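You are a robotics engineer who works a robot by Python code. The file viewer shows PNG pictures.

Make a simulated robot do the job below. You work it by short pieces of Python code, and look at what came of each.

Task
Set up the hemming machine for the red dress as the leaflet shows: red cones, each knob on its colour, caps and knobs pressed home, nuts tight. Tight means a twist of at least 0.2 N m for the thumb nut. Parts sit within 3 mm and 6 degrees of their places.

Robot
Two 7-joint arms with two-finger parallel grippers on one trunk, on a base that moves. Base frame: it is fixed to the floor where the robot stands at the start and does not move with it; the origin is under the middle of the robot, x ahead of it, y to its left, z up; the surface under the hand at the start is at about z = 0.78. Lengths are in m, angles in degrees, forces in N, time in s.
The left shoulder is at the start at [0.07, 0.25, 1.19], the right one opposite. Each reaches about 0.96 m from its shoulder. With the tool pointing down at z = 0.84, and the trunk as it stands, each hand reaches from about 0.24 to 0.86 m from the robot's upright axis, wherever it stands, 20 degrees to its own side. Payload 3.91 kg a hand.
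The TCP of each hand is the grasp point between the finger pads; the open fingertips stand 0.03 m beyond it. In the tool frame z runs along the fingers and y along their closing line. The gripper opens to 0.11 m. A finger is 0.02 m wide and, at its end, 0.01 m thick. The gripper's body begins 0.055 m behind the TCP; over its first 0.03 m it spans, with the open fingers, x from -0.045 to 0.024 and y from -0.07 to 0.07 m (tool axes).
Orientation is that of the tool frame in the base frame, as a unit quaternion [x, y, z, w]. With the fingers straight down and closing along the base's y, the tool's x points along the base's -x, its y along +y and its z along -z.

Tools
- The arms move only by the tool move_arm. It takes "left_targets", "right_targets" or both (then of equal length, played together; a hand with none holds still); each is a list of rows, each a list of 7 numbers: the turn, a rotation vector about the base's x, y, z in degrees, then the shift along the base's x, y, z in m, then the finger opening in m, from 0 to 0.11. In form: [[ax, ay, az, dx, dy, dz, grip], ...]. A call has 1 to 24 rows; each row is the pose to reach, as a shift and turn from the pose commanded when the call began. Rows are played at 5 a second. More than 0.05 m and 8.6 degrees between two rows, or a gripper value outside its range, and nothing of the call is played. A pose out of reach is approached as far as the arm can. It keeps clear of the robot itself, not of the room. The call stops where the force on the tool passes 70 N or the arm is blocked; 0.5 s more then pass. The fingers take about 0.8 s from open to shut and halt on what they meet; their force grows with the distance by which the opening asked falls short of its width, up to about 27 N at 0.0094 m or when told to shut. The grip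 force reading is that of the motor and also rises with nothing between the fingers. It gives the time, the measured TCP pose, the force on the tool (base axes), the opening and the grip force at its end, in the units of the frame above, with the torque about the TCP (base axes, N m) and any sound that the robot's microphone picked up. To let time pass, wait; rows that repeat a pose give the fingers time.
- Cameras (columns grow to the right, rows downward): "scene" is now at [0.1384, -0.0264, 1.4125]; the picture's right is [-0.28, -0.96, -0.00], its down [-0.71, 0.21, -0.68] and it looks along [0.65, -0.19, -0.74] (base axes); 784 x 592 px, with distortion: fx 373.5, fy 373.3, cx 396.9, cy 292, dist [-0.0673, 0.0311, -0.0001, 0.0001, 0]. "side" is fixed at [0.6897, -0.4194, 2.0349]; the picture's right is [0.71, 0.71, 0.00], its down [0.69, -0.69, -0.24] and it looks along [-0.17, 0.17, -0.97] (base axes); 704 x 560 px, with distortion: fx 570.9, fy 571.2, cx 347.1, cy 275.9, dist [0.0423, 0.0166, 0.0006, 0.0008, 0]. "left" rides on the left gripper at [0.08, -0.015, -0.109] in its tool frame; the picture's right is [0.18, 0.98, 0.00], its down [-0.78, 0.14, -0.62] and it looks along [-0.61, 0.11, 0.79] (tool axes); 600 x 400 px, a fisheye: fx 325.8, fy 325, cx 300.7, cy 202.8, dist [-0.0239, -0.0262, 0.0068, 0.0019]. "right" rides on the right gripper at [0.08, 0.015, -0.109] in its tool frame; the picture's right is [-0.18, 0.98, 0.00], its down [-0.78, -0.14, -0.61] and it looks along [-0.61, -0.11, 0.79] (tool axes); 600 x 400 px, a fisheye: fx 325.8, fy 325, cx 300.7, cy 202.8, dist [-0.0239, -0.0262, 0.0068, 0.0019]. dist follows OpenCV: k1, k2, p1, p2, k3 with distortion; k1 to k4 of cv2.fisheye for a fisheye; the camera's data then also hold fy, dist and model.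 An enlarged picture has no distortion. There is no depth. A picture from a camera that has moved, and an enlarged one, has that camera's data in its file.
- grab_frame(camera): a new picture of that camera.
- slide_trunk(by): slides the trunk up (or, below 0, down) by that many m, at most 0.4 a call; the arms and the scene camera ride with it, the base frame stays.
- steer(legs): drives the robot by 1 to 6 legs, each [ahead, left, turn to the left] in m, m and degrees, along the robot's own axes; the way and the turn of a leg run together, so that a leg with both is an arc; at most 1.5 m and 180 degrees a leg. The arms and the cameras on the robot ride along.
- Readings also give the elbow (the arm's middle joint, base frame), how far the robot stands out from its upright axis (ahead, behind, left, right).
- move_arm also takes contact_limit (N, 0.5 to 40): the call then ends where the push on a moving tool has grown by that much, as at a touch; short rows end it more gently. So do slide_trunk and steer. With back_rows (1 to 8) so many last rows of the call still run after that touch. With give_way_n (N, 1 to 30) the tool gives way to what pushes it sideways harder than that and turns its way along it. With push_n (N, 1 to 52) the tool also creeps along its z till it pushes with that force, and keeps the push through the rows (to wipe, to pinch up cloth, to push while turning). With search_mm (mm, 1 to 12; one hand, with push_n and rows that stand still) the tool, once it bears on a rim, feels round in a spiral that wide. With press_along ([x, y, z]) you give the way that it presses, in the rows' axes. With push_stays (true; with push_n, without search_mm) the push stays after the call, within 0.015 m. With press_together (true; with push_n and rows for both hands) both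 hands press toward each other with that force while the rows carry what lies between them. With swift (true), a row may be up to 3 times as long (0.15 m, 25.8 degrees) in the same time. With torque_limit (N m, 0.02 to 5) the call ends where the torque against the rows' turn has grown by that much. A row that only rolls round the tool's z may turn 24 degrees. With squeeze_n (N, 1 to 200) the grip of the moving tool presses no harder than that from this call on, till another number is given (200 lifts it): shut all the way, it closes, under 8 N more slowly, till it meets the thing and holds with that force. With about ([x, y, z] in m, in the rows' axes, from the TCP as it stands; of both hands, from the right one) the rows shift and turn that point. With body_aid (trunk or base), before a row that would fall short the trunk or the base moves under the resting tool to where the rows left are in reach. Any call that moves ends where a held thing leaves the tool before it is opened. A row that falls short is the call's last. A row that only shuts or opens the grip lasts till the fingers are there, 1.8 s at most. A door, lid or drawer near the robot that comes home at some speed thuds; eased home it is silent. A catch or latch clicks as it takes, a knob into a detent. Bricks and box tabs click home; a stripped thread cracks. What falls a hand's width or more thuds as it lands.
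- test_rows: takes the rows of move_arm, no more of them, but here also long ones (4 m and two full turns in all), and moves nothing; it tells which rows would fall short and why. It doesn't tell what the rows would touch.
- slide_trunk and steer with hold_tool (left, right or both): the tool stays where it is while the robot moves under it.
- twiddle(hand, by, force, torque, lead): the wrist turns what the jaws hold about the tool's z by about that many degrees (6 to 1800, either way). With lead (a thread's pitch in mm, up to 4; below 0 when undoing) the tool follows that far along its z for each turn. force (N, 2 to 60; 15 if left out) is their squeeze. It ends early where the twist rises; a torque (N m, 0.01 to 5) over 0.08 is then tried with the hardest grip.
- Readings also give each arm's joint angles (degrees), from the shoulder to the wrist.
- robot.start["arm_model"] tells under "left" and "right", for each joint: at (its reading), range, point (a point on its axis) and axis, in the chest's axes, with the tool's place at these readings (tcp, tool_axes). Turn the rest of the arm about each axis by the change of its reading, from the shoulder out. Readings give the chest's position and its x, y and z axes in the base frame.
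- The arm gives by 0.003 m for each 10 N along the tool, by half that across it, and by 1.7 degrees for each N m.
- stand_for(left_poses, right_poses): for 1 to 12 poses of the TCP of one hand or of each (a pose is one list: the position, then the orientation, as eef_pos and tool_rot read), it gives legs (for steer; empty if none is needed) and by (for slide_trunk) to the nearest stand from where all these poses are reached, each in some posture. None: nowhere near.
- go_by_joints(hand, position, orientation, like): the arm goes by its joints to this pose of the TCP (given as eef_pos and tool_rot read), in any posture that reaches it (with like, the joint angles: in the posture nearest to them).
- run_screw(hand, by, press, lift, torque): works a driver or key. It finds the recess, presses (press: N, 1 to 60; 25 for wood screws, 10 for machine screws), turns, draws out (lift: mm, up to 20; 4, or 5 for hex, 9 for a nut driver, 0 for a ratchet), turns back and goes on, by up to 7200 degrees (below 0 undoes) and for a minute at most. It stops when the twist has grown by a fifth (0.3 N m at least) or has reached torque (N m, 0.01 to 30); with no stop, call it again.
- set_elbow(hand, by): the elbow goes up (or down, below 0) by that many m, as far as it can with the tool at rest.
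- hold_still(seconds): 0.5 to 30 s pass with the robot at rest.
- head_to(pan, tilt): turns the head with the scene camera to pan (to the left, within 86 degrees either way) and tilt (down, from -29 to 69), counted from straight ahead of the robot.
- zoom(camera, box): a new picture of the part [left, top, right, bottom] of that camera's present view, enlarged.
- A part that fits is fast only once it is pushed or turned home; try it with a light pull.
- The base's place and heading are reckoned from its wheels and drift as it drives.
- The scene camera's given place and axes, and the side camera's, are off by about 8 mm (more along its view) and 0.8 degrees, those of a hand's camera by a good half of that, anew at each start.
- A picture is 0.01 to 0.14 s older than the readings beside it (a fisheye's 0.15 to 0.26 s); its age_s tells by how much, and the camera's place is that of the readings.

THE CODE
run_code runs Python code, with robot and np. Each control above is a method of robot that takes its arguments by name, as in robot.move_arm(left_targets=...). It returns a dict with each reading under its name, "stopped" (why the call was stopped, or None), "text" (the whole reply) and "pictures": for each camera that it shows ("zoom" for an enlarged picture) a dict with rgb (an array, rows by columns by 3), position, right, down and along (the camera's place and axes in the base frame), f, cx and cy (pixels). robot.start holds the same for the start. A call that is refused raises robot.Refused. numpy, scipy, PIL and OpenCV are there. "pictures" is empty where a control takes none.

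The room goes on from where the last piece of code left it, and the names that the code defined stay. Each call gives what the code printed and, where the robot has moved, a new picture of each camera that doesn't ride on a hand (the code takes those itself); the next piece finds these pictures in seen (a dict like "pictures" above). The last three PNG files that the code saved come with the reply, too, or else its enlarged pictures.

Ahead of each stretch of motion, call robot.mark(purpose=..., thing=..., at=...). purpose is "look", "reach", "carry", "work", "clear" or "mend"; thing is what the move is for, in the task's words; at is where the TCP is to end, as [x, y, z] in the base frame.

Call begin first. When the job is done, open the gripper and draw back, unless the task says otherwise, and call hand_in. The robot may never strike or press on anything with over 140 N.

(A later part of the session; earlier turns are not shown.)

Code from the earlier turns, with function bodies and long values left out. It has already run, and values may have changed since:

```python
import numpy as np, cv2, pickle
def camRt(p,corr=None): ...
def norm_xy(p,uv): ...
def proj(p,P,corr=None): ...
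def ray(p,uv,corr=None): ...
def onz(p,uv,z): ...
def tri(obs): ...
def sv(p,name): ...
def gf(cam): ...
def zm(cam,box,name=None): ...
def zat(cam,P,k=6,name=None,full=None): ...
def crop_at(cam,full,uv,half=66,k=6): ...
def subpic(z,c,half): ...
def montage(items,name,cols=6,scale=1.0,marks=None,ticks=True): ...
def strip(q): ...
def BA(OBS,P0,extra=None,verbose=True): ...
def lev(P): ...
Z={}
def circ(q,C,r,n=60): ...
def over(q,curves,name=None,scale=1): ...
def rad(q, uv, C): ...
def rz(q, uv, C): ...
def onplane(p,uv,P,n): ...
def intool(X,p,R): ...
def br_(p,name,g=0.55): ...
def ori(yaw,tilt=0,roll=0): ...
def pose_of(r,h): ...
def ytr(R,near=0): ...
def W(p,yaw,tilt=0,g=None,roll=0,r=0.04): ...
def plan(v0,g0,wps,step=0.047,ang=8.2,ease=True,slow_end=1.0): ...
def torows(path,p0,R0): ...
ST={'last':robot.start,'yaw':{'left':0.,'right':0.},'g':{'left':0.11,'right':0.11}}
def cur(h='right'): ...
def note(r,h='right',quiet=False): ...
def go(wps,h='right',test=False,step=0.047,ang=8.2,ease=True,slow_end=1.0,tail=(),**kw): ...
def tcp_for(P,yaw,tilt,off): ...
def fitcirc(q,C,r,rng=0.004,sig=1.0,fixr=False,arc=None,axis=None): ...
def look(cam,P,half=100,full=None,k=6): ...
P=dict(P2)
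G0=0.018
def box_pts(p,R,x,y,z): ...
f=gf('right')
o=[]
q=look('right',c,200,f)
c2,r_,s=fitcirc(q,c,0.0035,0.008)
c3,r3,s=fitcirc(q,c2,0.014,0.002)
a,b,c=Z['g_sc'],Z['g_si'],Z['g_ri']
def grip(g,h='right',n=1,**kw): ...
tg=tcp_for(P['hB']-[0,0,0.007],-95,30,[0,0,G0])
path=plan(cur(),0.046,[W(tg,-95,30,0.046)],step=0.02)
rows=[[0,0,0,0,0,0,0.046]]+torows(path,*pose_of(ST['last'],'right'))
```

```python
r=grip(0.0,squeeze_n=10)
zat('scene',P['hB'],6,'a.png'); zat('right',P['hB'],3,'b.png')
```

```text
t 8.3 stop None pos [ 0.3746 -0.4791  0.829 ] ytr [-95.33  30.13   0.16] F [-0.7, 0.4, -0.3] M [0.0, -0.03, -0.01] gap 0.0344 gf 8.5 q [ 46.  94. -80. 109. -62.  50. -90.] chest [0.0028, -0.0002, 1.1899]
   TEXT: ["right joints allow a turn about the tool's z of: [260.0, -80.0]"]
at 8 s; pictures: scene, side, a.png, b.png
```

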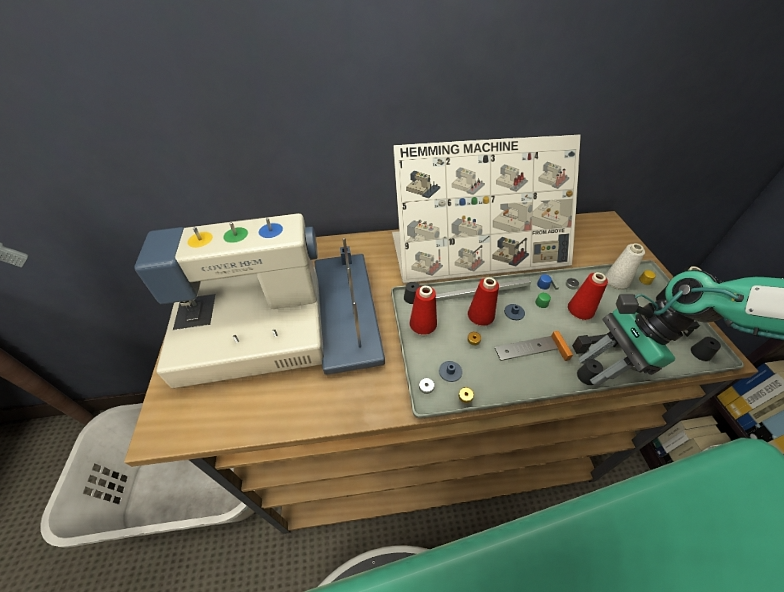

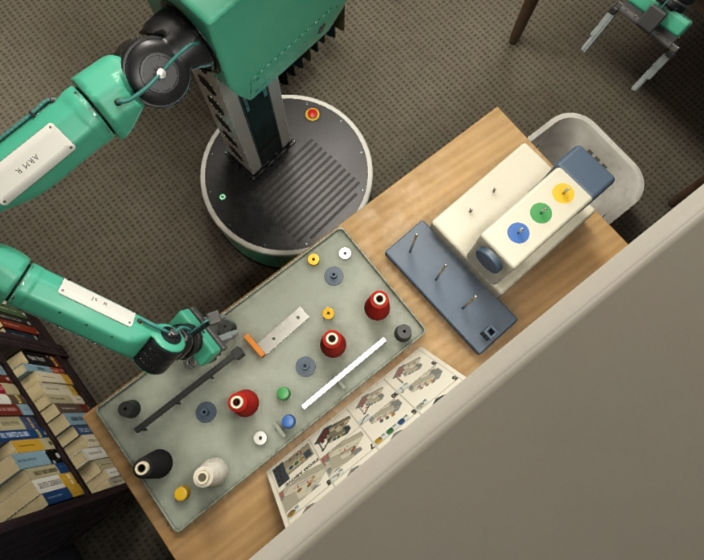

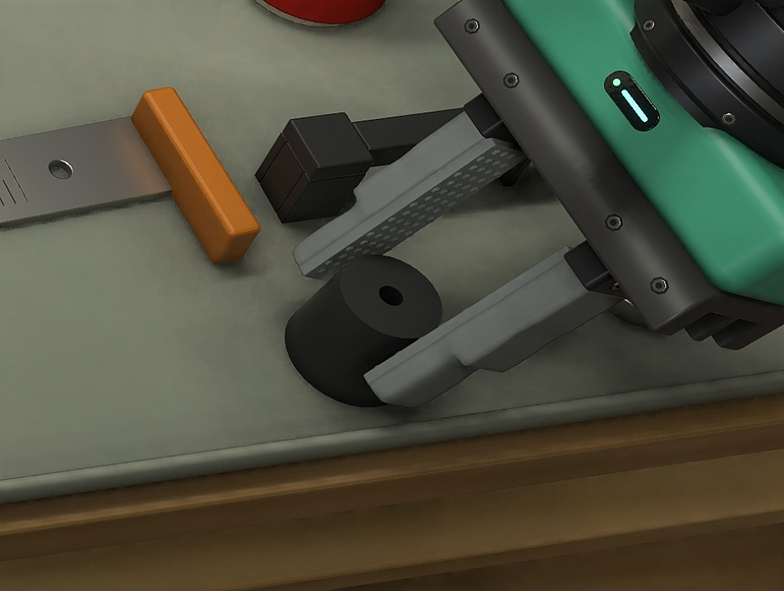

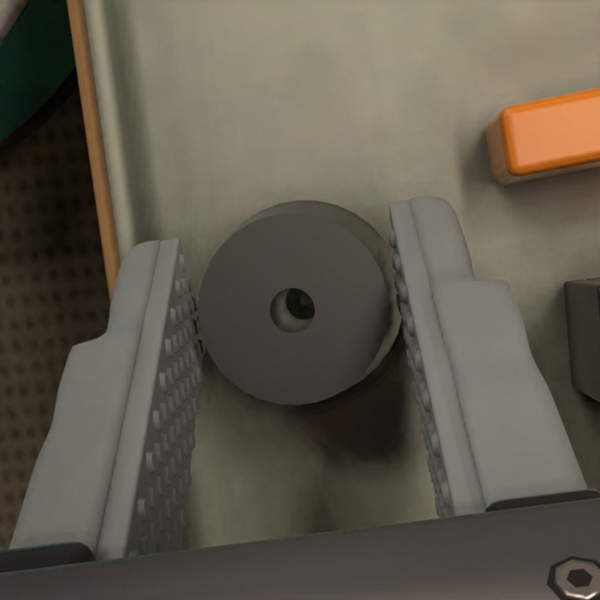

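```python
src5=r'''
BEL={}
def vp(v): return np.array(v[:3]),ori(*v[3:6])
def note(r,h='right',quiet=False):
    ST['last']=r; v=cur(h); ST['yaw'][h]=v[3]
    d=v-BEL[h] if h in BEL else np.zeros(6)
    if not quiet: print('t',r['t'],'stop',r['stopped'],'pos',v[:3],'ytr',v[3:].round(2),'read-bel',(d[:3]*1000).round(1),'F',r[h+'_ft_force'],'M',r[h+'_moment'],'gap',r[h+'_finger_gap'],'gf',r[h+'_grip_force'],'q',np.array(r[h+'_joint angles']).round(0))
    ex=[l for l in r['text'].split('\n') if not any(l.startswith(k) for k in ('t:','left_','right_','trunk travel','robot x','stands out','chest','head pan','left joints','right joints'))]
    if ex: print('   TEXT:',ex)
    return r
def play(path,h='right',**kw):
    nch=int(np.ceil(len(path)/24))
    for ch in np.array_split(path,nch):
        r=robot.move_arm(**{h+'_targets':torows(ch,*vp(BEL[h]))},**kw); ST['g'][h]=ch[-1,6]; ST['yaw'][h]=ch[-1,3]
        BEL[h]=ch[-1,:6].copy(); note(r,h)
        if r['stopped'] or 'push_n' in kw:
            BEL[h]=cur(h); break
    return r
def go(wps,h='right',test=False,step=0.047,ang=8.2,ease=True,slow_end=1.0,tail=(),head=(),**kw):
    g0=head[-1] if len(head) else ST['g'][h]
    path=plan(BEL[h],g0,wps,step,ang,ease,slow_end)
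    for g in tail: path=np.vstack([path,np.r_[path[-1,:6],path[-1,6] if g is None else g]])
    for g in head[::-1]: path=np.vstack([np.r_[BEL[h],g],path])
    if test:
        k=max(1,int(np.ceil(len(path)/24))); sub=path[::-1][::k][::-1]
        print(len(path),'rows:',robot.test_rows(**{h+'_targets':torows(sub,*vp(BEL[h]))})['text']); return path
    return play(path,h,**kw)
def grip(g,h='right',n=1,**kw):
    r=robot.move_arm(**{h+'_targets':[[0,0,0,0,0,0,g]]*n},**kw); ST['g'][h]=g; return note(r,h)
def here(d=(0,0,0),g=None,r=0.04,h='right'):
    b=BEL[h]; return W(b[:3]+d,b[3],b[4],g,b[5],r)
'''
open('lib.py','a').write(src5); exec(src5)
BEL['right']=np.array([0.3752,-0.4799,0.8284,-95.2,30.05,0.0])
f=gf('right'); q=look('right',P['hB'],250,f); c,r_,s=fitcirc(q,P['hB'],0.015,0.004); print(c,r_)
p,R=pose_of(ST['last'],'right'); off=intool(c,p,R); print('holder top in tool',off)
OFF=off
tg=tcp_for(P['p3']+[0,0,0.035+0.014],-95,30,OFF); print(tg)
wps=[here([0,0,0.10],r=0.06),W([0.52,-0.31,1.03],-95,30,r=0.1),W(tg+[-0.01,-0.012,0.025],-95,30,r=0.02),W(tg,-95,30)]
go(wps,test=True)
robot.mark(purpose='carry',thing='cone holder',at=tg.tolist())
r=go(wps,tail=[None])
zat('scene',P['p3']+[0,0,0.02],6,'a.png'); zat('right',P['p3']+[0,0,0.045],4,'b.png'); zat('side',P['p3']+[0,0,0.02],6,'c.png')
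```

```text
[ 0.3763 -0.4706  0.819 ] 0.015046697078356914
holder top in tool [0.0024 0.0008 0.013 ]
[ 0.7115 -0.0904  0.9954]
15 rows: every row is in reach
t 12.7 stop None pos [ 0.7142 -0.0906  0.9986] ytr [-94.97  30.13   0.26] read-bel [ 2.7 -0.2  3.2] F [0.3, -0.4, 0.1] M [-0.02, 0.02, -0.01] gap 0.0344 gf 8.4 q [ 76.  29. -70.  75. -86.  76. -42.]
at 13 s; pictures: scene, side, a.png, b.png, c.png
```

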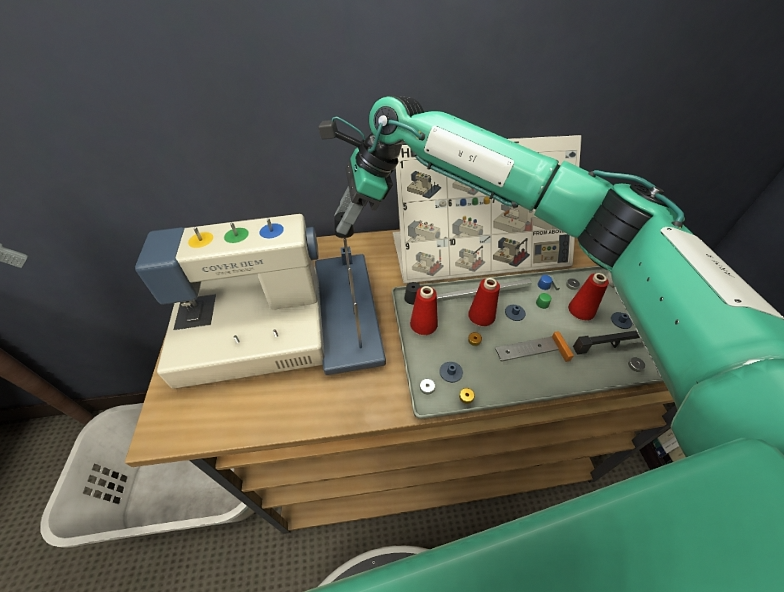

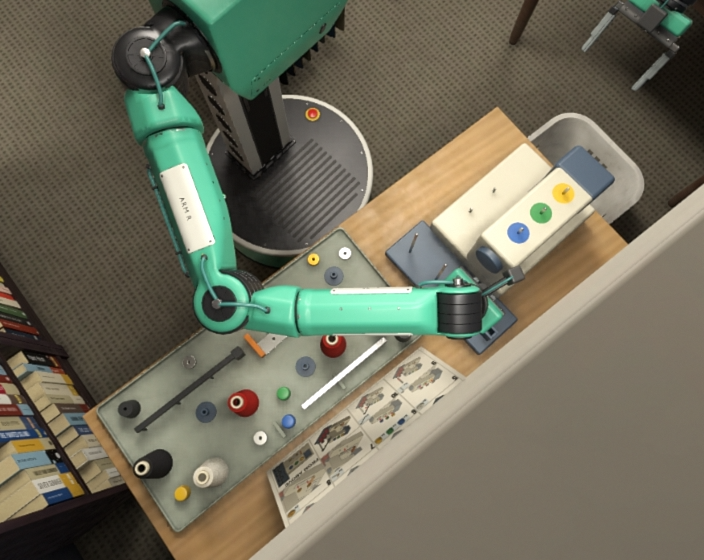

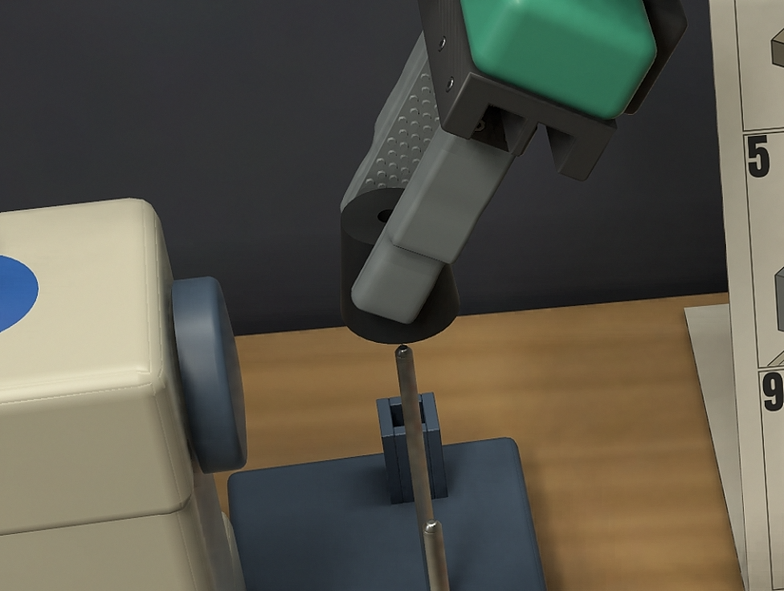

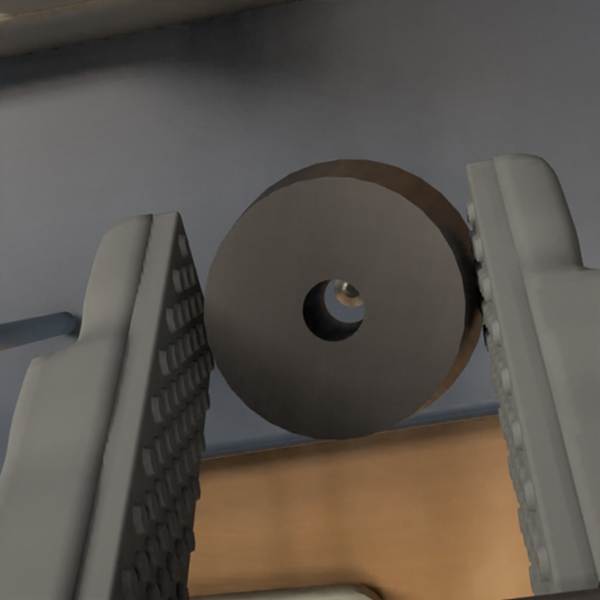

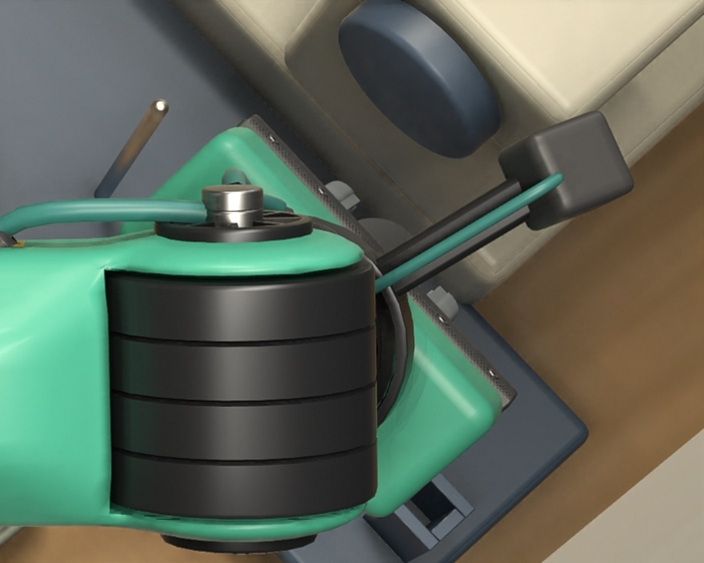

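```python
p,R=pose_of(ST['last'],'right')
top=p+R.apply(OFF); print('pred top',top)
f=gf('right'); qb=zat('right',P['p3']+[0,0,0.045],4,None,f)
c,r_,s=fitcirc(qb,top,0.015,0.004); print('top',c,r_)
ch,rh,s=fitcirc(qb,top,0.0035,0.003); print('top hole',ch,rh)
bot=onz(qb,(350,298),top[2]-0.035); pin=onz(qb,(347,288),P['p3'][2]); print('bottom hole',bot,'pin',pin,'pin-bot',(pin-bot)*1000,'lean',np.degrees((c-bot)[:2]/0.035),'pin-model',(pin-P['p3'])*1000)
qa=zat('scene',P['p3']+[0,0,0.02],6)
over(qa,[circ(qa,c,0.015),circ(qa,bot,0.019),proj(qa,pin)],'a.png')
q6=look('right',top,120,f); over(q6,[circ(q6,ch,rh,40),circ(q6,bot,0.0035,40),proj(q6,pin)],'b.png',scale=3)
```

```text
pred top [ 0.7158 -0.0821  0.9886]
top [ 0.7172 -0.0829  0.9886] 0.015117160249030039
top hole [ 0.7172 -0.0829  0.9886] 0.003548083706421254
bottom hole [ 0.7173 -0.0831  0.9536] pin [ 0.7161 -0.082   0.9364] pin-bot [ -1.1469   1.1106 -17.2367] lean [-0.1176  0.3015] pin-model [3.004  0.0009 0.    ]
at 13 s; pictures: a.png, b.png
```

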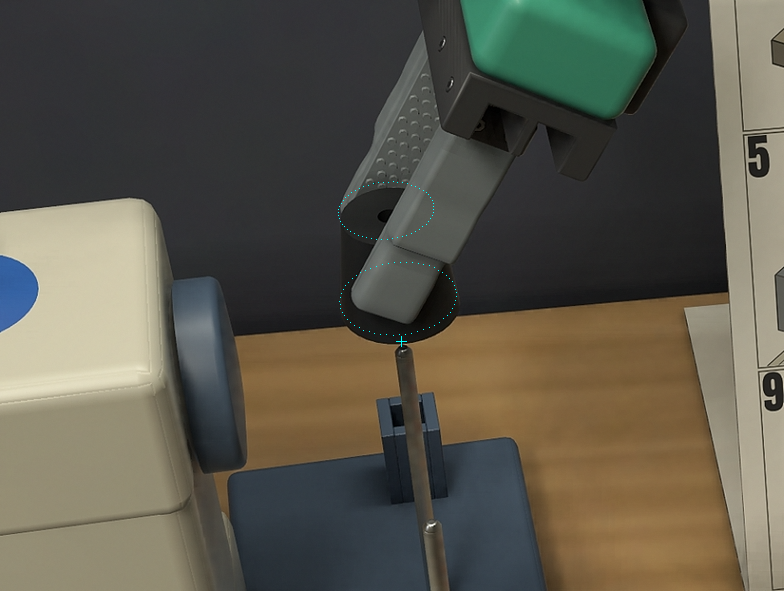

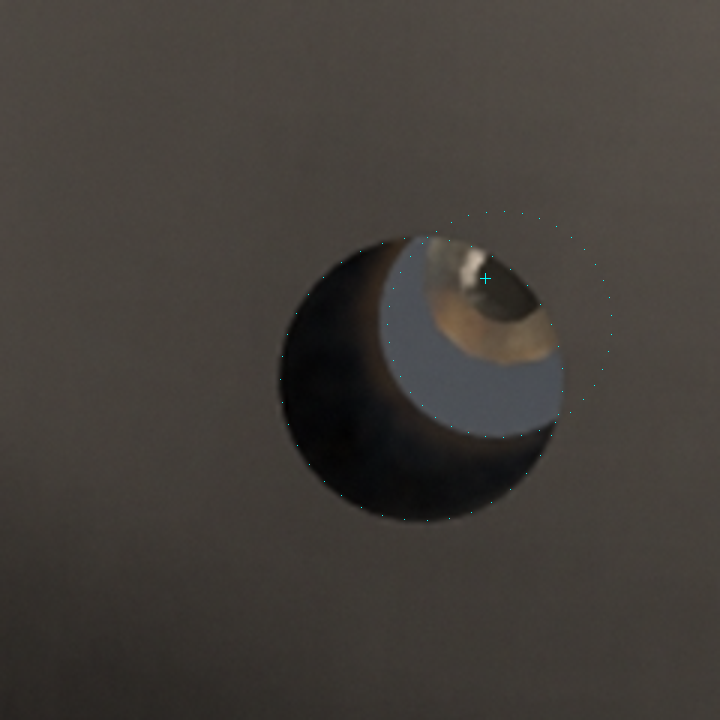

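```python
robot.mark(purpose='carry',thing='cone holder',at=(BEL['right'][:3]+[0,0.0009,-0.145]).tolist())
z0=BEL['right'][2]
r=go([here([-0.0002,0.0009,-0.006],r=0.003),here([-0.0002,0.0009,-0.030])],step=0.008,ease=False,contact_limit=4)
if not r['stopped']:
    r=go([here([0,0,-0.115])],step=0.018)
zat('scene',P['p3']-[0,0,0.07],6,'a.png'); zat('right',P['p3']-[0,0,0.09],3,'b.png')
```

```text
t 14.9 stop None pos [ 0.714  -0.0899  0.9668] ytr [-95.08  29.87   0.16] read-bel [ 2.7 -0.4  1.4] F [-0.1, -1.0, 0.9] M [-0.02, -0.03, -0.01] gap 0.0344 gf 8.1 q [ 74.  28. -71.  75. -87.  74. -43.]
t 17.0 stop None pos [ 0.7135 -0.0904  0.8539] ytr [-94.87  29.95   0.29] read-bel [ 2.2 -0.9  3.5] F [0.3, -0.1, 4.8] M [0.02, 0.05, 0.0] gap 0.0336 gf 7.8 q [ 66.  26. -73.  69. -90.  66. -50.]
at 17 s; pictures: scene, side, a.png, b.png
```

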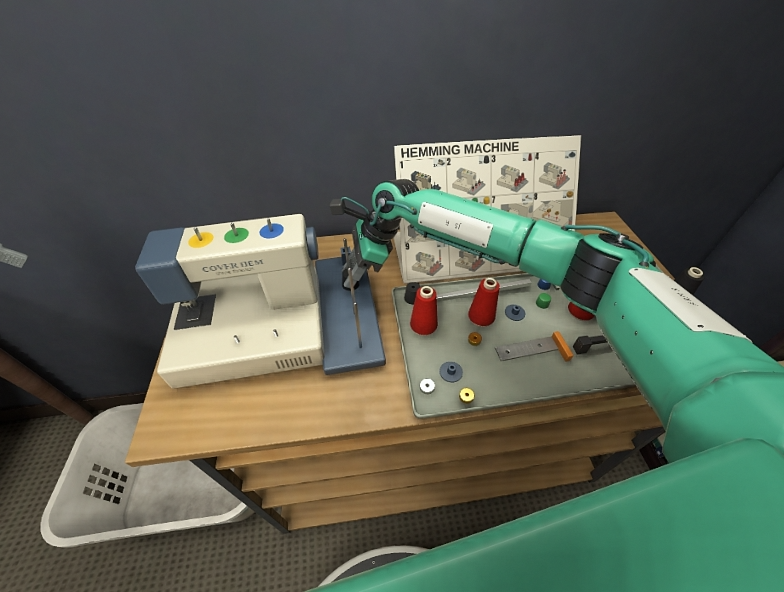

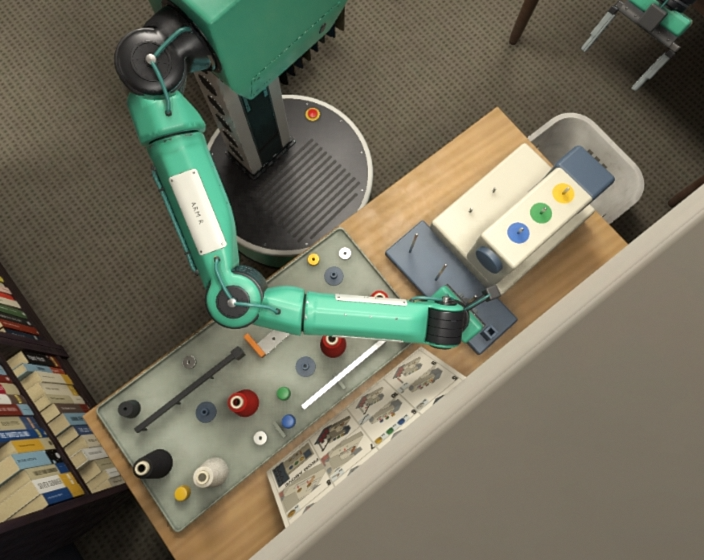

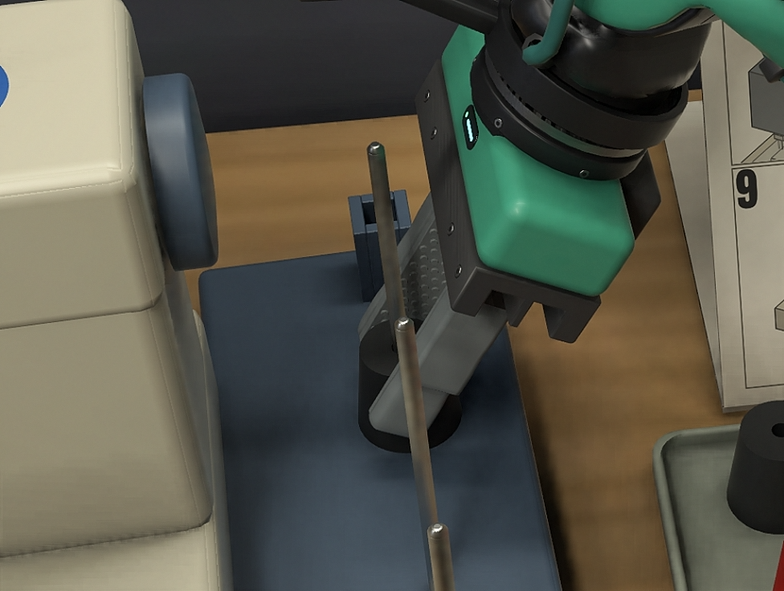

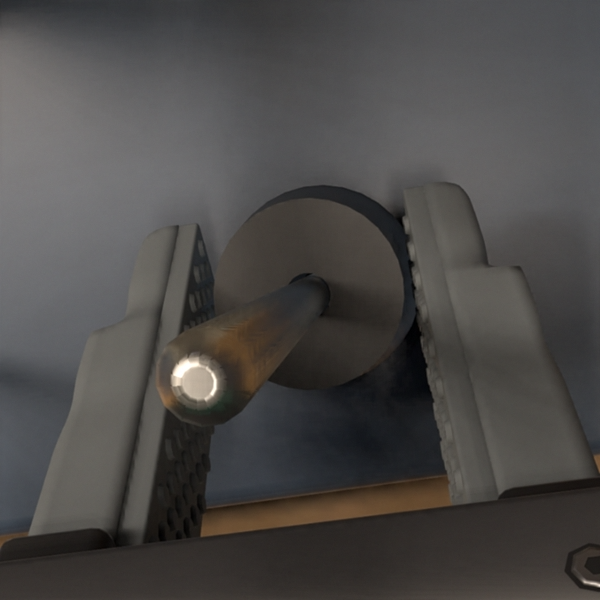

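```python
def back(d):
    b=BEL['right']; return ori(*b[3:6]).apply([0,0,-d])
tg=tcp_for(P['hC']-[0,0,0.007],-95,30,[0,0,G0])
robot.mark(purpose='clear',thing='cone holder',at=(BEL['right'][:3]+back(0.1)).tolist())
grip(0.046)
wps=[here(back(0.13)+[0,0,0.02],r=0.07),W([0.44,-0.55,1.0],-95,30,r=0.12),W(tg+[0,-0.004,0.07],-95,30,r=0.04),W(tg,-95,30)]
robot.mark(purpose='reach',thing='cone holder',at=tg.tolist())
r=go(wps,slow_end=0.7,tail=[None])
f=gf('right'); q=zat('right',P['hC'],3,'b.png',f); c,r_,s=fitcirc(q,P['hC'],0.015,0.006); print(c,r_,intool(c,*pose_of(r,'right')))
zat('scene',P['p3']-[0,0,0.07],6,'a.png')
```

```text
t 17.9 stop None pos [ 0.7138 -0.09    0.8536] ytr [-95.04  30.04  -0.01] read-bel [ 2.5 -0.5  3.2] F [0.3, -0.2, -0.3] M [0.01, 0.01, -0.02] gap 0.0458 gf 0.0 q [ 66.  26. -73.  69. -90.  66. -50.]
t 23.2 stop None pos [ 0.3557 -0.738   0.8276] ytr [-94.95  30.18   0.01] read-bel [ 1.1 -1.   0. ] F [0.9, -0.1, -0.2] M [0.0, -0.01, 0.03] gap 0.0458 gf 0.0 q [  41.   91.  -77.   65.  -44.   75. -128.]
[ 0.3563 -0.7267  0.819 ] 0.015113243883535897 [ 0.0054 -0.0004  0.0131]
at 23 s; pictures: scene, side, b.png, a.png
```

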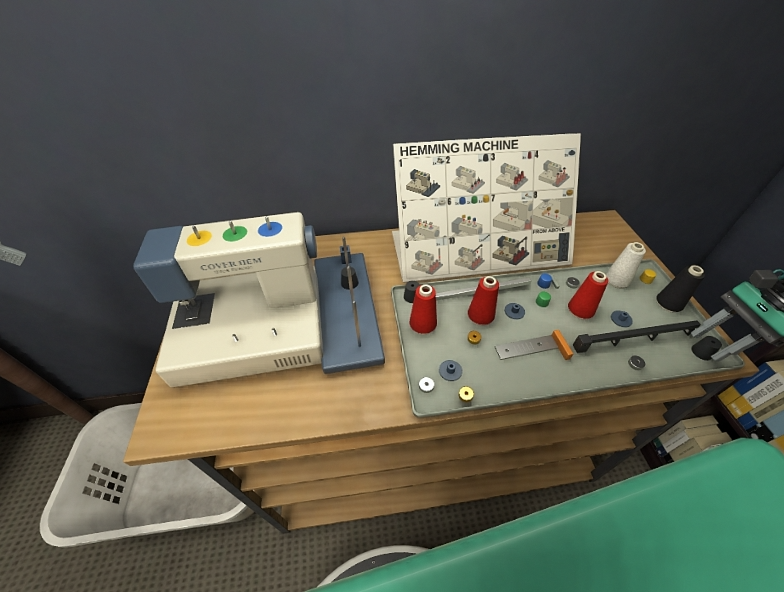

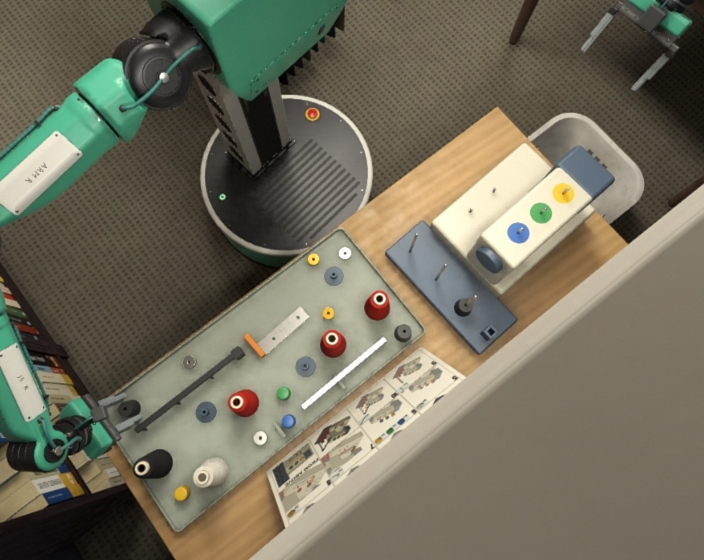

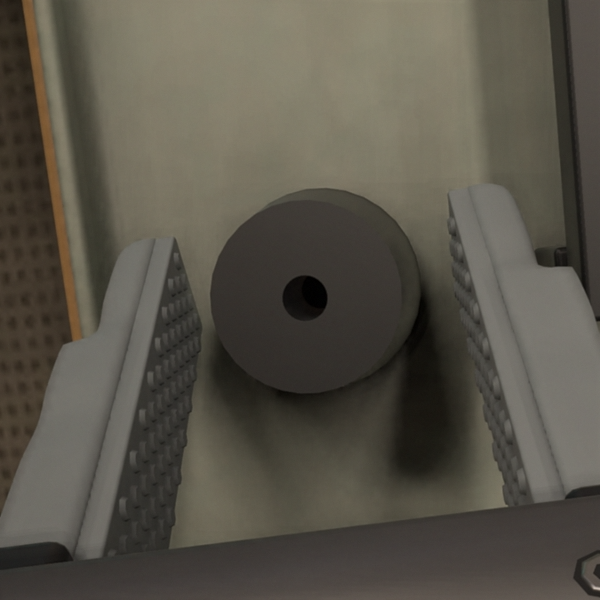

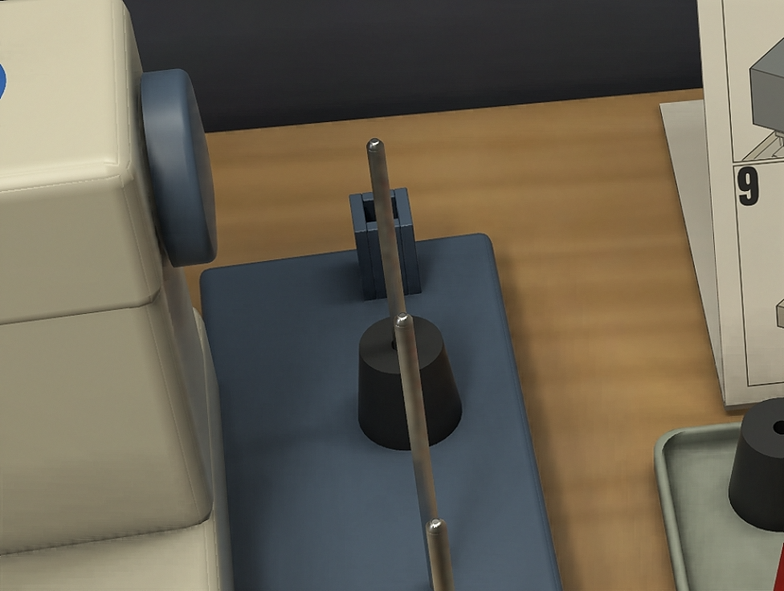

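```python
def close_at(d=(0,0,0),pre=None,**kw):
    b=BEL['right'].copy(); b[:3]+=d
    rows=[np.r_[b,ST['g']['right'] if pre is None else pre]] if np.linalg.norm(d)>0.0007 else []
    return play(np.array(rows+[np.r_[b,0.0]]),**kw)
def held(C,rr,rng=0.004,half=250,name=None):
    f=gf('right'); q=look('right',C,half,f); c,r_,s=fitcirc(q,C,rr,rng); off=intool(c,*pose_of(ST['last'],'right'))
    print('seen',c,'r',round(r_,5),'score',round(s,2),'tool',off)
    if name: over(q,[circ(q,c,r_)],name)
    return off
r=close_at([0.0005,0.0025,0],squeeze_n=10)
OFF=held(P['hC'],0.015,0.005,name='a.png')
```

```text
t 24.9 stop None pos [ 0.3571 -0.7355  0.8268] ytr [-94.95  30.18   0.01] read-bel [ 2.  -1.  -0.8] F [-0.2, -0.5, 0.7] M [0.02, -0.01, -0.01] gap 0.0335 gf 7.7 q [  41.   91.  -77.   65.  -44.   75. -127.]
seen [ 0.3571 -0.7288  0.819 ] r 0.01503 score 1.44 tool [ 0.0019 -0.0006  0.0101]
at 25 s; pictures: scene, side, a.png
```

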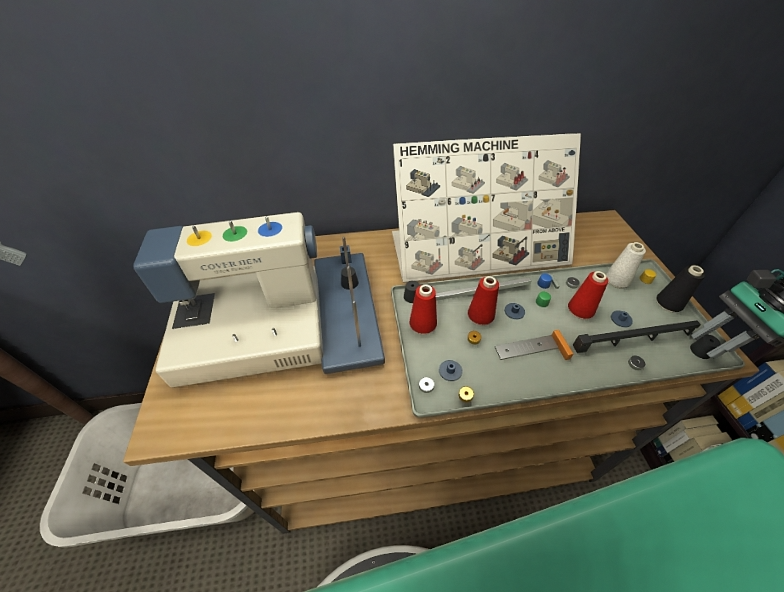

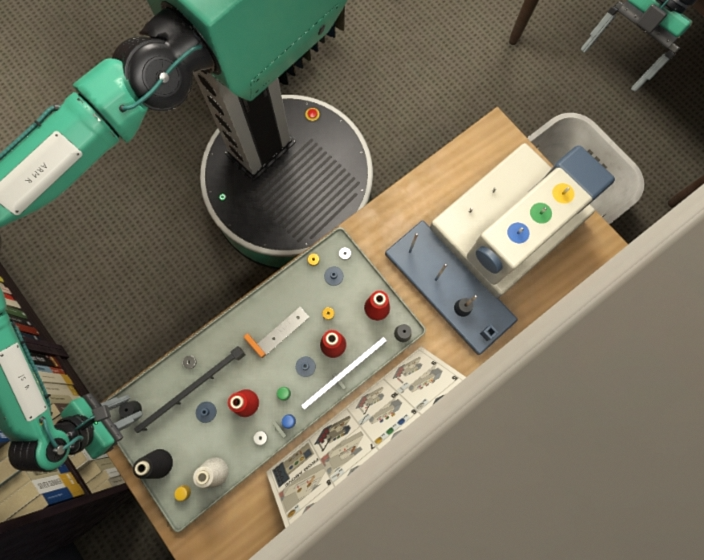

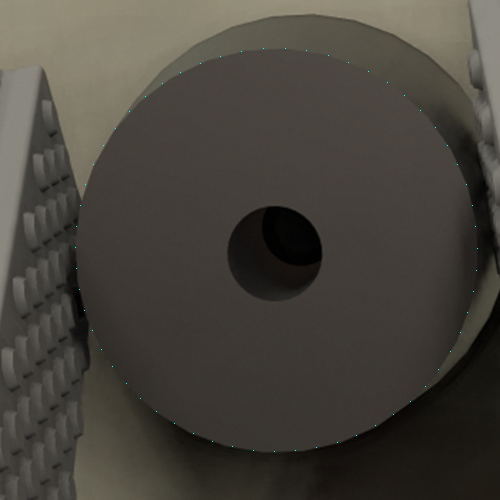

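```python
BIAS=np.array([0.0010,0.0002,0.0])
tg=tcp_for(P['p2']+BIAS+[0,0,0.035+0.012],-95,30,OFF); print(tg)
wps=[here([0,0,0.09],r=0.06),W([0.43,-0.54,1.02],-95,30,r=0.12),W(tg+[-0.005,-0.015,0.028],-95,30,r=0.025),W(tg,-95,30)]
robot.mark(purpose='carry',thing='cone holder',at=tg.tolist())
r=go(wps,tail=[None])
def through(pinz,name='b.png'):
    p,R=pose_of(ST['last'],'right'); top=p+R.apply(OFF)
    f=gf('right'); q=look('right',top,250,f); c,r_,s=fitcirc(q,top,0.015,0.003); print('top',c,r_,intool(c,p,R))
    q6=look('right',c,100,f); bot=c-[0,0,0.035]; pin=np.r_[c[:2],pinz]
    over(q6,[circ(q6,c,0.0035,40),circ(q6,bot,0.0035,40),proj(q6,pin),circ(q6,pin,0.003,30)],name,scale=3)
    return q6,c
q6,c=through(P['p2'][2]); zat('scene',P['p2']+[0,0,0.02],6,'a.png')
```

```text
[ 0.6294 -0.082   0.9912]
t 29.8 stop None pos [ 0.6325 -0.0828  0.9947] ytr [-95.05  30.11   0.23] read-bel [ 3.1 -0.8  3.5] F [0.0, 0.4, -0.7] M [-0.01, 0.0, -0.02] gap 0.0335 gf 8.4 q [ 68.  34. -63.  94. -92.  79. -31.]
top [ 0.6349 -0.0767  0.9869] 0.014842253991046406 [0.0015 0.0018 0.0099]
at 30 s; pictures: scene, side, b.png, a.png
```

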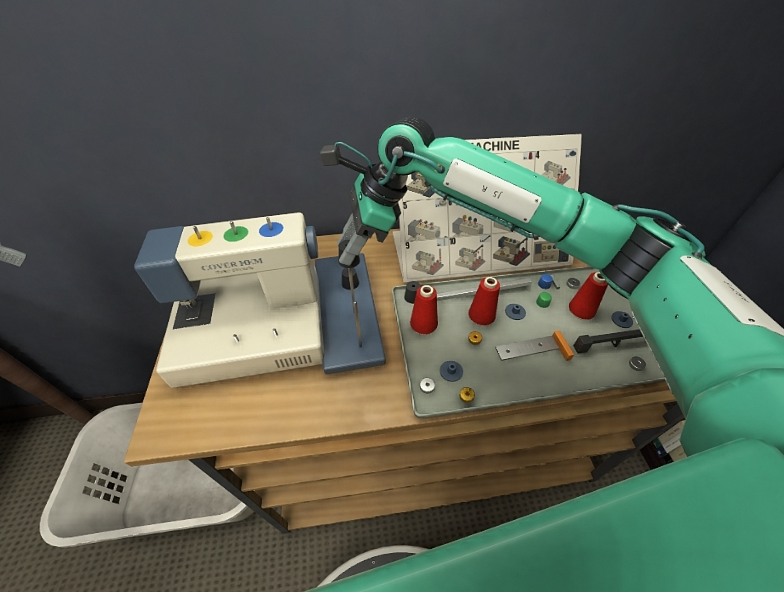

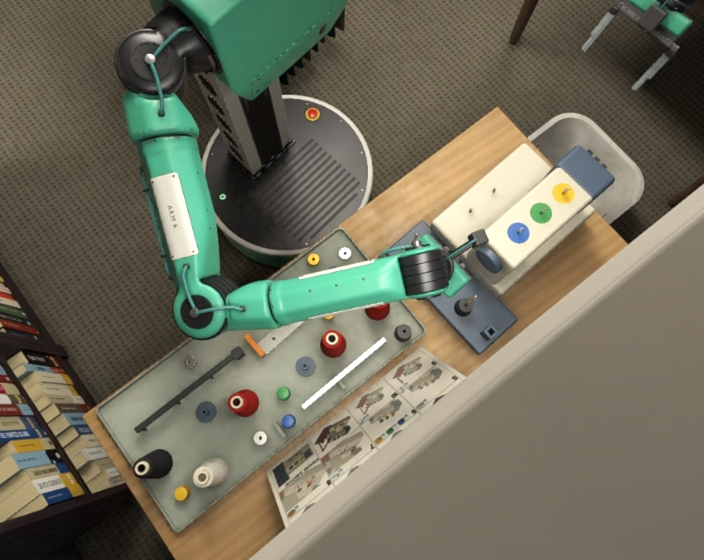

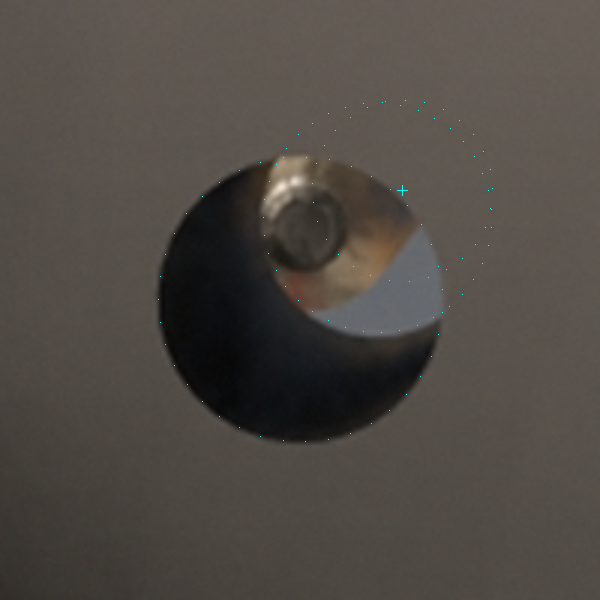

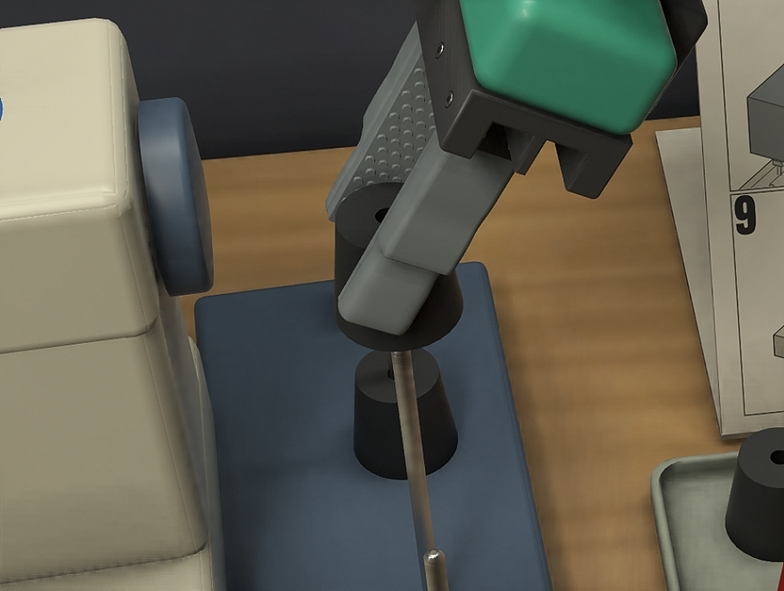

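```python
def px3(x,y,s=3): return (np.array([x,y])+0.5)/s-0.5
pin=onz(q6,px3(308,230),P['p2'][2]); d=pin-c; print('pin',pin,'d',d*1000,'pin-model',(pin-P['p2'])*1000)
p,R=pose_of(ST['last'],'right'); print('cam in tool',intool(np.array(q6['position']),p,R))
robot.mark(purpose='carry',thing='cone holder',at=(BEL['right'][:3]+[d[0],d[1],-0.142]).tolist())
r=go([here([d[0],d[1],-0.004],r=0.002),here([d[0],d[1],-0.028])],step=0.006,ease=False,contact_limit=4)
if not r['stopped']:
    r=go([here([0,0,-0.1145])],step=0.018)
zat('scene',P['p2']-[0,0,0.07],6,'a.png'); zat('right',P['p2']-[0,0,0.09],3,'b.png')
```

```text
pin [ 0.6315 -0.0772  0.9364] d [ -3.3634  -0.5172 -50.4951] pin-model [ 3.0627 -1.7403  0.    ]
cam in tool [ 0.0793  0.0154 -0.1082]
t 31.2 stop stopped in row 4 (right hand): the force on the tool changed by as much as was asked; the commanded pose now lies on the row's line, as far along as the tool got pos [ 0.6286 -0.0846  0.9804] ytr [-95.05  30.11   0.23] read-bel [ 2.5 -2.1 17.2] F [0.4, 0.3, -0.6] M [0.04, 0.0, -0.03] gap 0.0336 gf 8.7 q [ 67.  34. -63.  95. -93.  78. -31.]
   TEXT: ["stopped in row 4 (right hand): the force on the tool changed by as much as was asked; the commanded pose now lies on the row's line, as far along as the tool got"]
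at 31 s; pictures: scene, side, a.png, b.png
```

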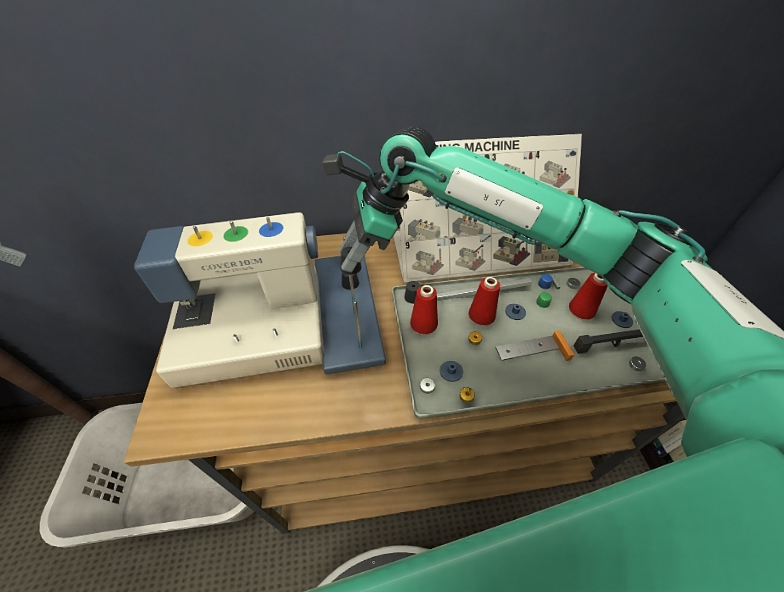

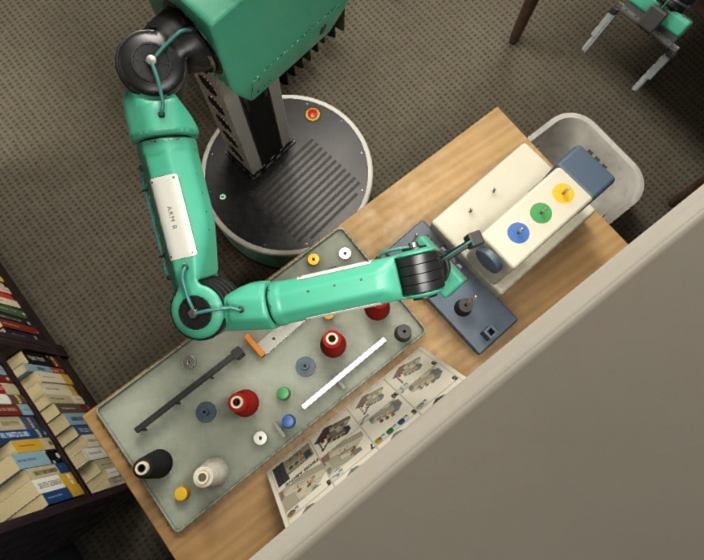

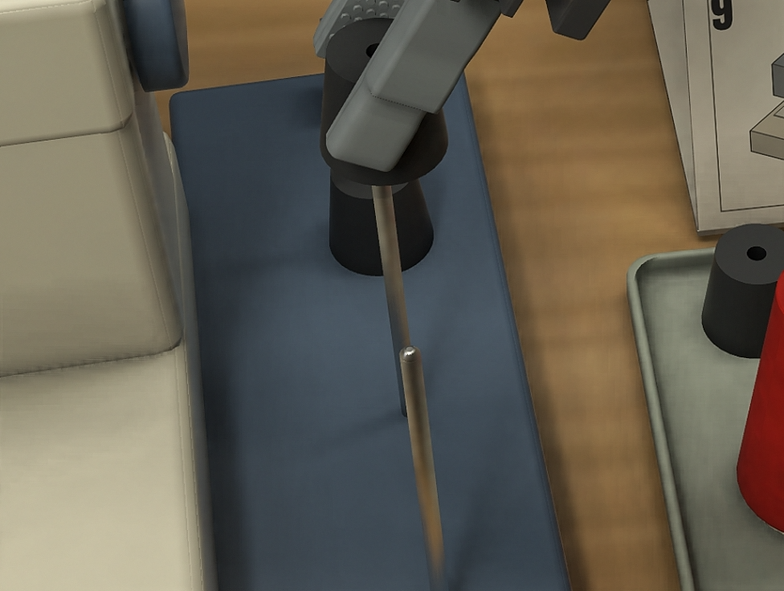

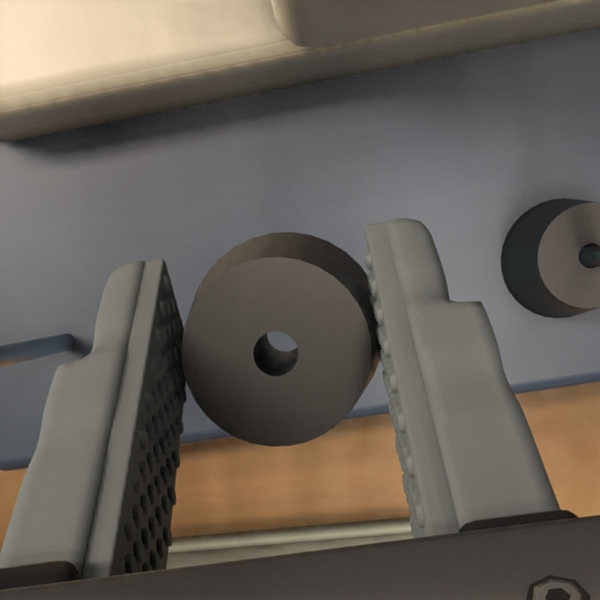

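```python
p,R=pose_of(ST['last'],'right'); f=gf('right'); print('cam in tool',intool(np.array(f['position']),p,R),f['age_s'])
top=p+R.apply(OFF)
q=look('right',top,250,f); c,r_,s=fitcirc(q,top,0.015,0.003); print('top',c,r_,intool(c,p,R))
q6=look('right',c,100,f); bot=c-[0,0,0.035]
over(q6,[circ(q6,c,0.0035,40),circ(q6,bot,0.0035,40)],'a.png',scale=3)
h3=np.r_[P['p3'][:2],0.842]; q3=look('right',h3,200,f); c3,r3,s=fitcirc(q3,h3,0.015,0.006); print('h3',c3-h3,r3)
qw=zm('right',[130,60,520,260],'b.png')
b1=np.r_[P['p1'][:2],0.807]; q1=look('right',b1,100,f); over(q1,[circ(q1,b1,0.003,30)],'c.png',scale=3)
```

```text
cam in tool [ 0.0806  0.015  -0.1088] 0.221
top [ 0.6304 -0.0786  0.9726] 0.014963731923330418 [0.0014 0.0012 0.0099]
h3 [0.0022 0.0013 0.    ] 0.01510556880386935
at 31 s; pictures: a.png, b.png, c.png
```

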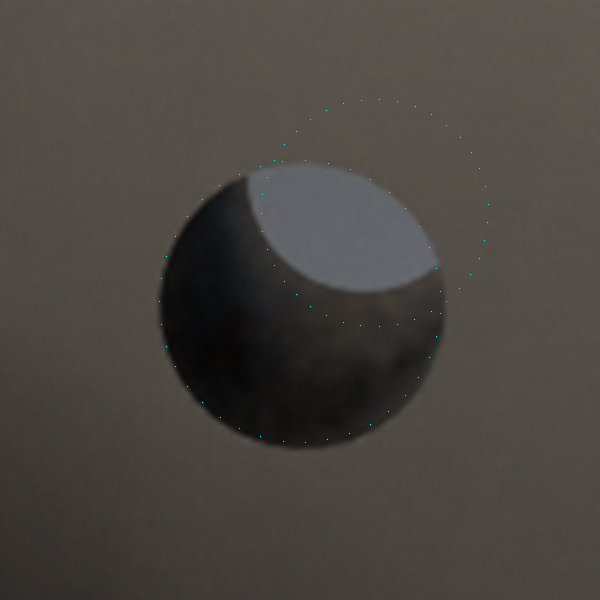

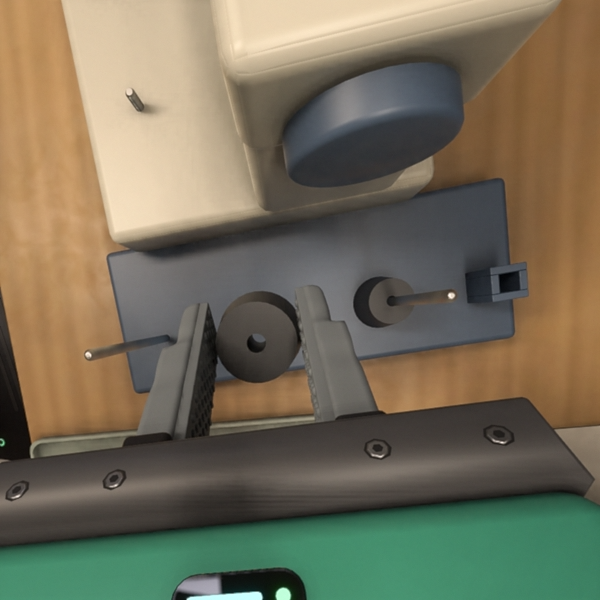

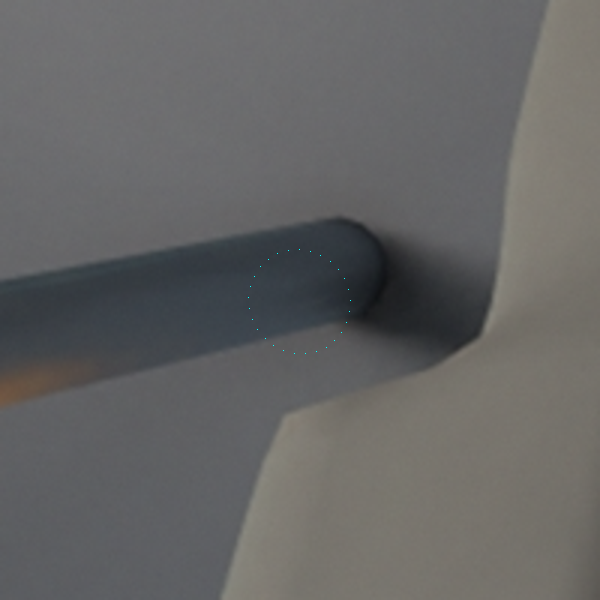

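```python
def tipfit(cam,X,f,r=0.0015,rng=0.005,half=110):
    q=look(cam,X,half,f); c,r_,s=fitcirc(q,X,r,rng,fixr=True); return q,c
it=[];mk={};TT={}
for n in ('p1','p3','s2'):
    q,c_=tipfit('right',P[n],f); it.append((n,q)); mk[n]=[proj(q,c_),proj(q,P[n])]; TT[n]=c_; print(n,(c_-P[n])*1000)
montage(it,'a.png',cols=3,scale=1.5,marks=mk)
bot=onz(q6,px3(362,178),c[2]-0.035); print('bot',bot,'lean',np.degrees((c-bot)[:2]/0.035))
```

```text
p1 [3.2389 1.6278 0.    ]
p3 [1.6562 1.2683 0.    ]
s2 [ 2.4759 -2.5557  0.    ]
bot [ 0.6303 -0.0774  0.9376] lean [ 0.2022 -1.8806]
at 31 s; pictures: a.png
```

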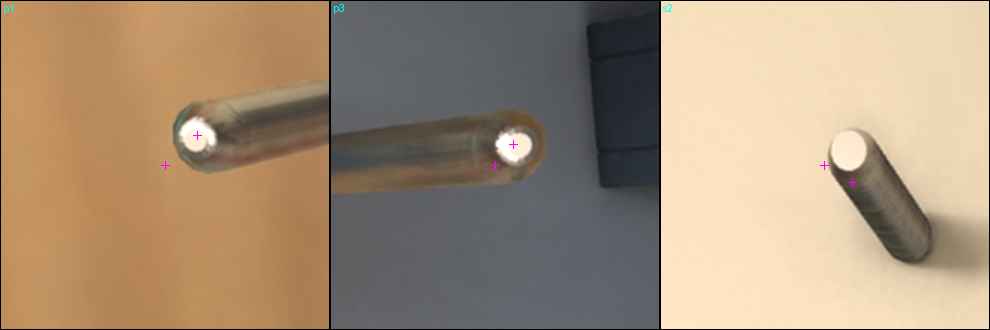

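```python
src6=r'''
def play(path,h='right',**kw):
    nch=int(np.ceil(len(path)/24))
    for ch in np.array_split(path,nch):
        D=cur(h)-BEL[h]; b0=BEL[h].copy()
        r=robot.move_arm(**{h+'_targets':torows(ch,*vp(BEL[h]))},**kw); ST['g'][h]=ch[-1,6]; ST['yaw'][h]=ch[-1,3]
        BEL[h]=ch[-1,:6].copy(); ST['last']=r
        if 'push_n' in kw:
            BEL[h][:3]=(cur(h)-D)[:3]
        elif r['stopped']:
            v=cur(h)-D; pts=np.vstack([b0,ch[:,:6]]); dense=np.vstack([np.linspace(pts[i],pts[i+1],50) for i in range(len(pts)-1)])
            BEL[h]=dense[np.argmin(np.linalg.norm((dense-v)*[1,1,1,.002,.002,.002],axis=1))].copy()
        note(r,h)
        if r['stopped']: break
    return r
def rest(s=0.5): return note(robot.hold_still(seconds=s))
'''
open('lib.py','a').write(src6); exec(src6)
BEL['right']=np.array([0.6260,-0.0825,0.9770,-95,30,0.])
robot.mark(purpose='mend',thing='cone holder',at=(BEL['right'][:3]+[0.0006,0.0033,-0.128]).tolist())
b=BEL['right']
path=np.array([np.r_[b[:3]+d,b[3:],0] for d in ([0.0002,0.001,0.002],[0.0006,0.0033,0.002],[0.0006,0.0033,0.0],[0.0006,0.0033,-0.005],[0.0006,0.0033,-0.010],[0.0006,0.0030,-0.015])])
r=play(path,contact_limit=4)
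q6,c=through(P['p2'][2]); zat('scene',P['p2'],6,'a.png')
```

```text
t 33.2 stop None pos [ 0.6283 -0.0811  0.9645] ytr [-95.08  30.03   0.15] read-bel [ 1.7 -1.6  2.5] F [-0.1, -0.3, -0.4] M [-0.06, 0.02, -0.02] gap 0.0336 gf 8.1 q [ 66.  34. -64.  94. -94.  77. -31.]
top [ 0.6298 -0.0746  0.9566] 0.014960808778949302 [0.0018 0.0009 0.0101]
at 33 s; pictures: scene, side, b.png, a.png
```

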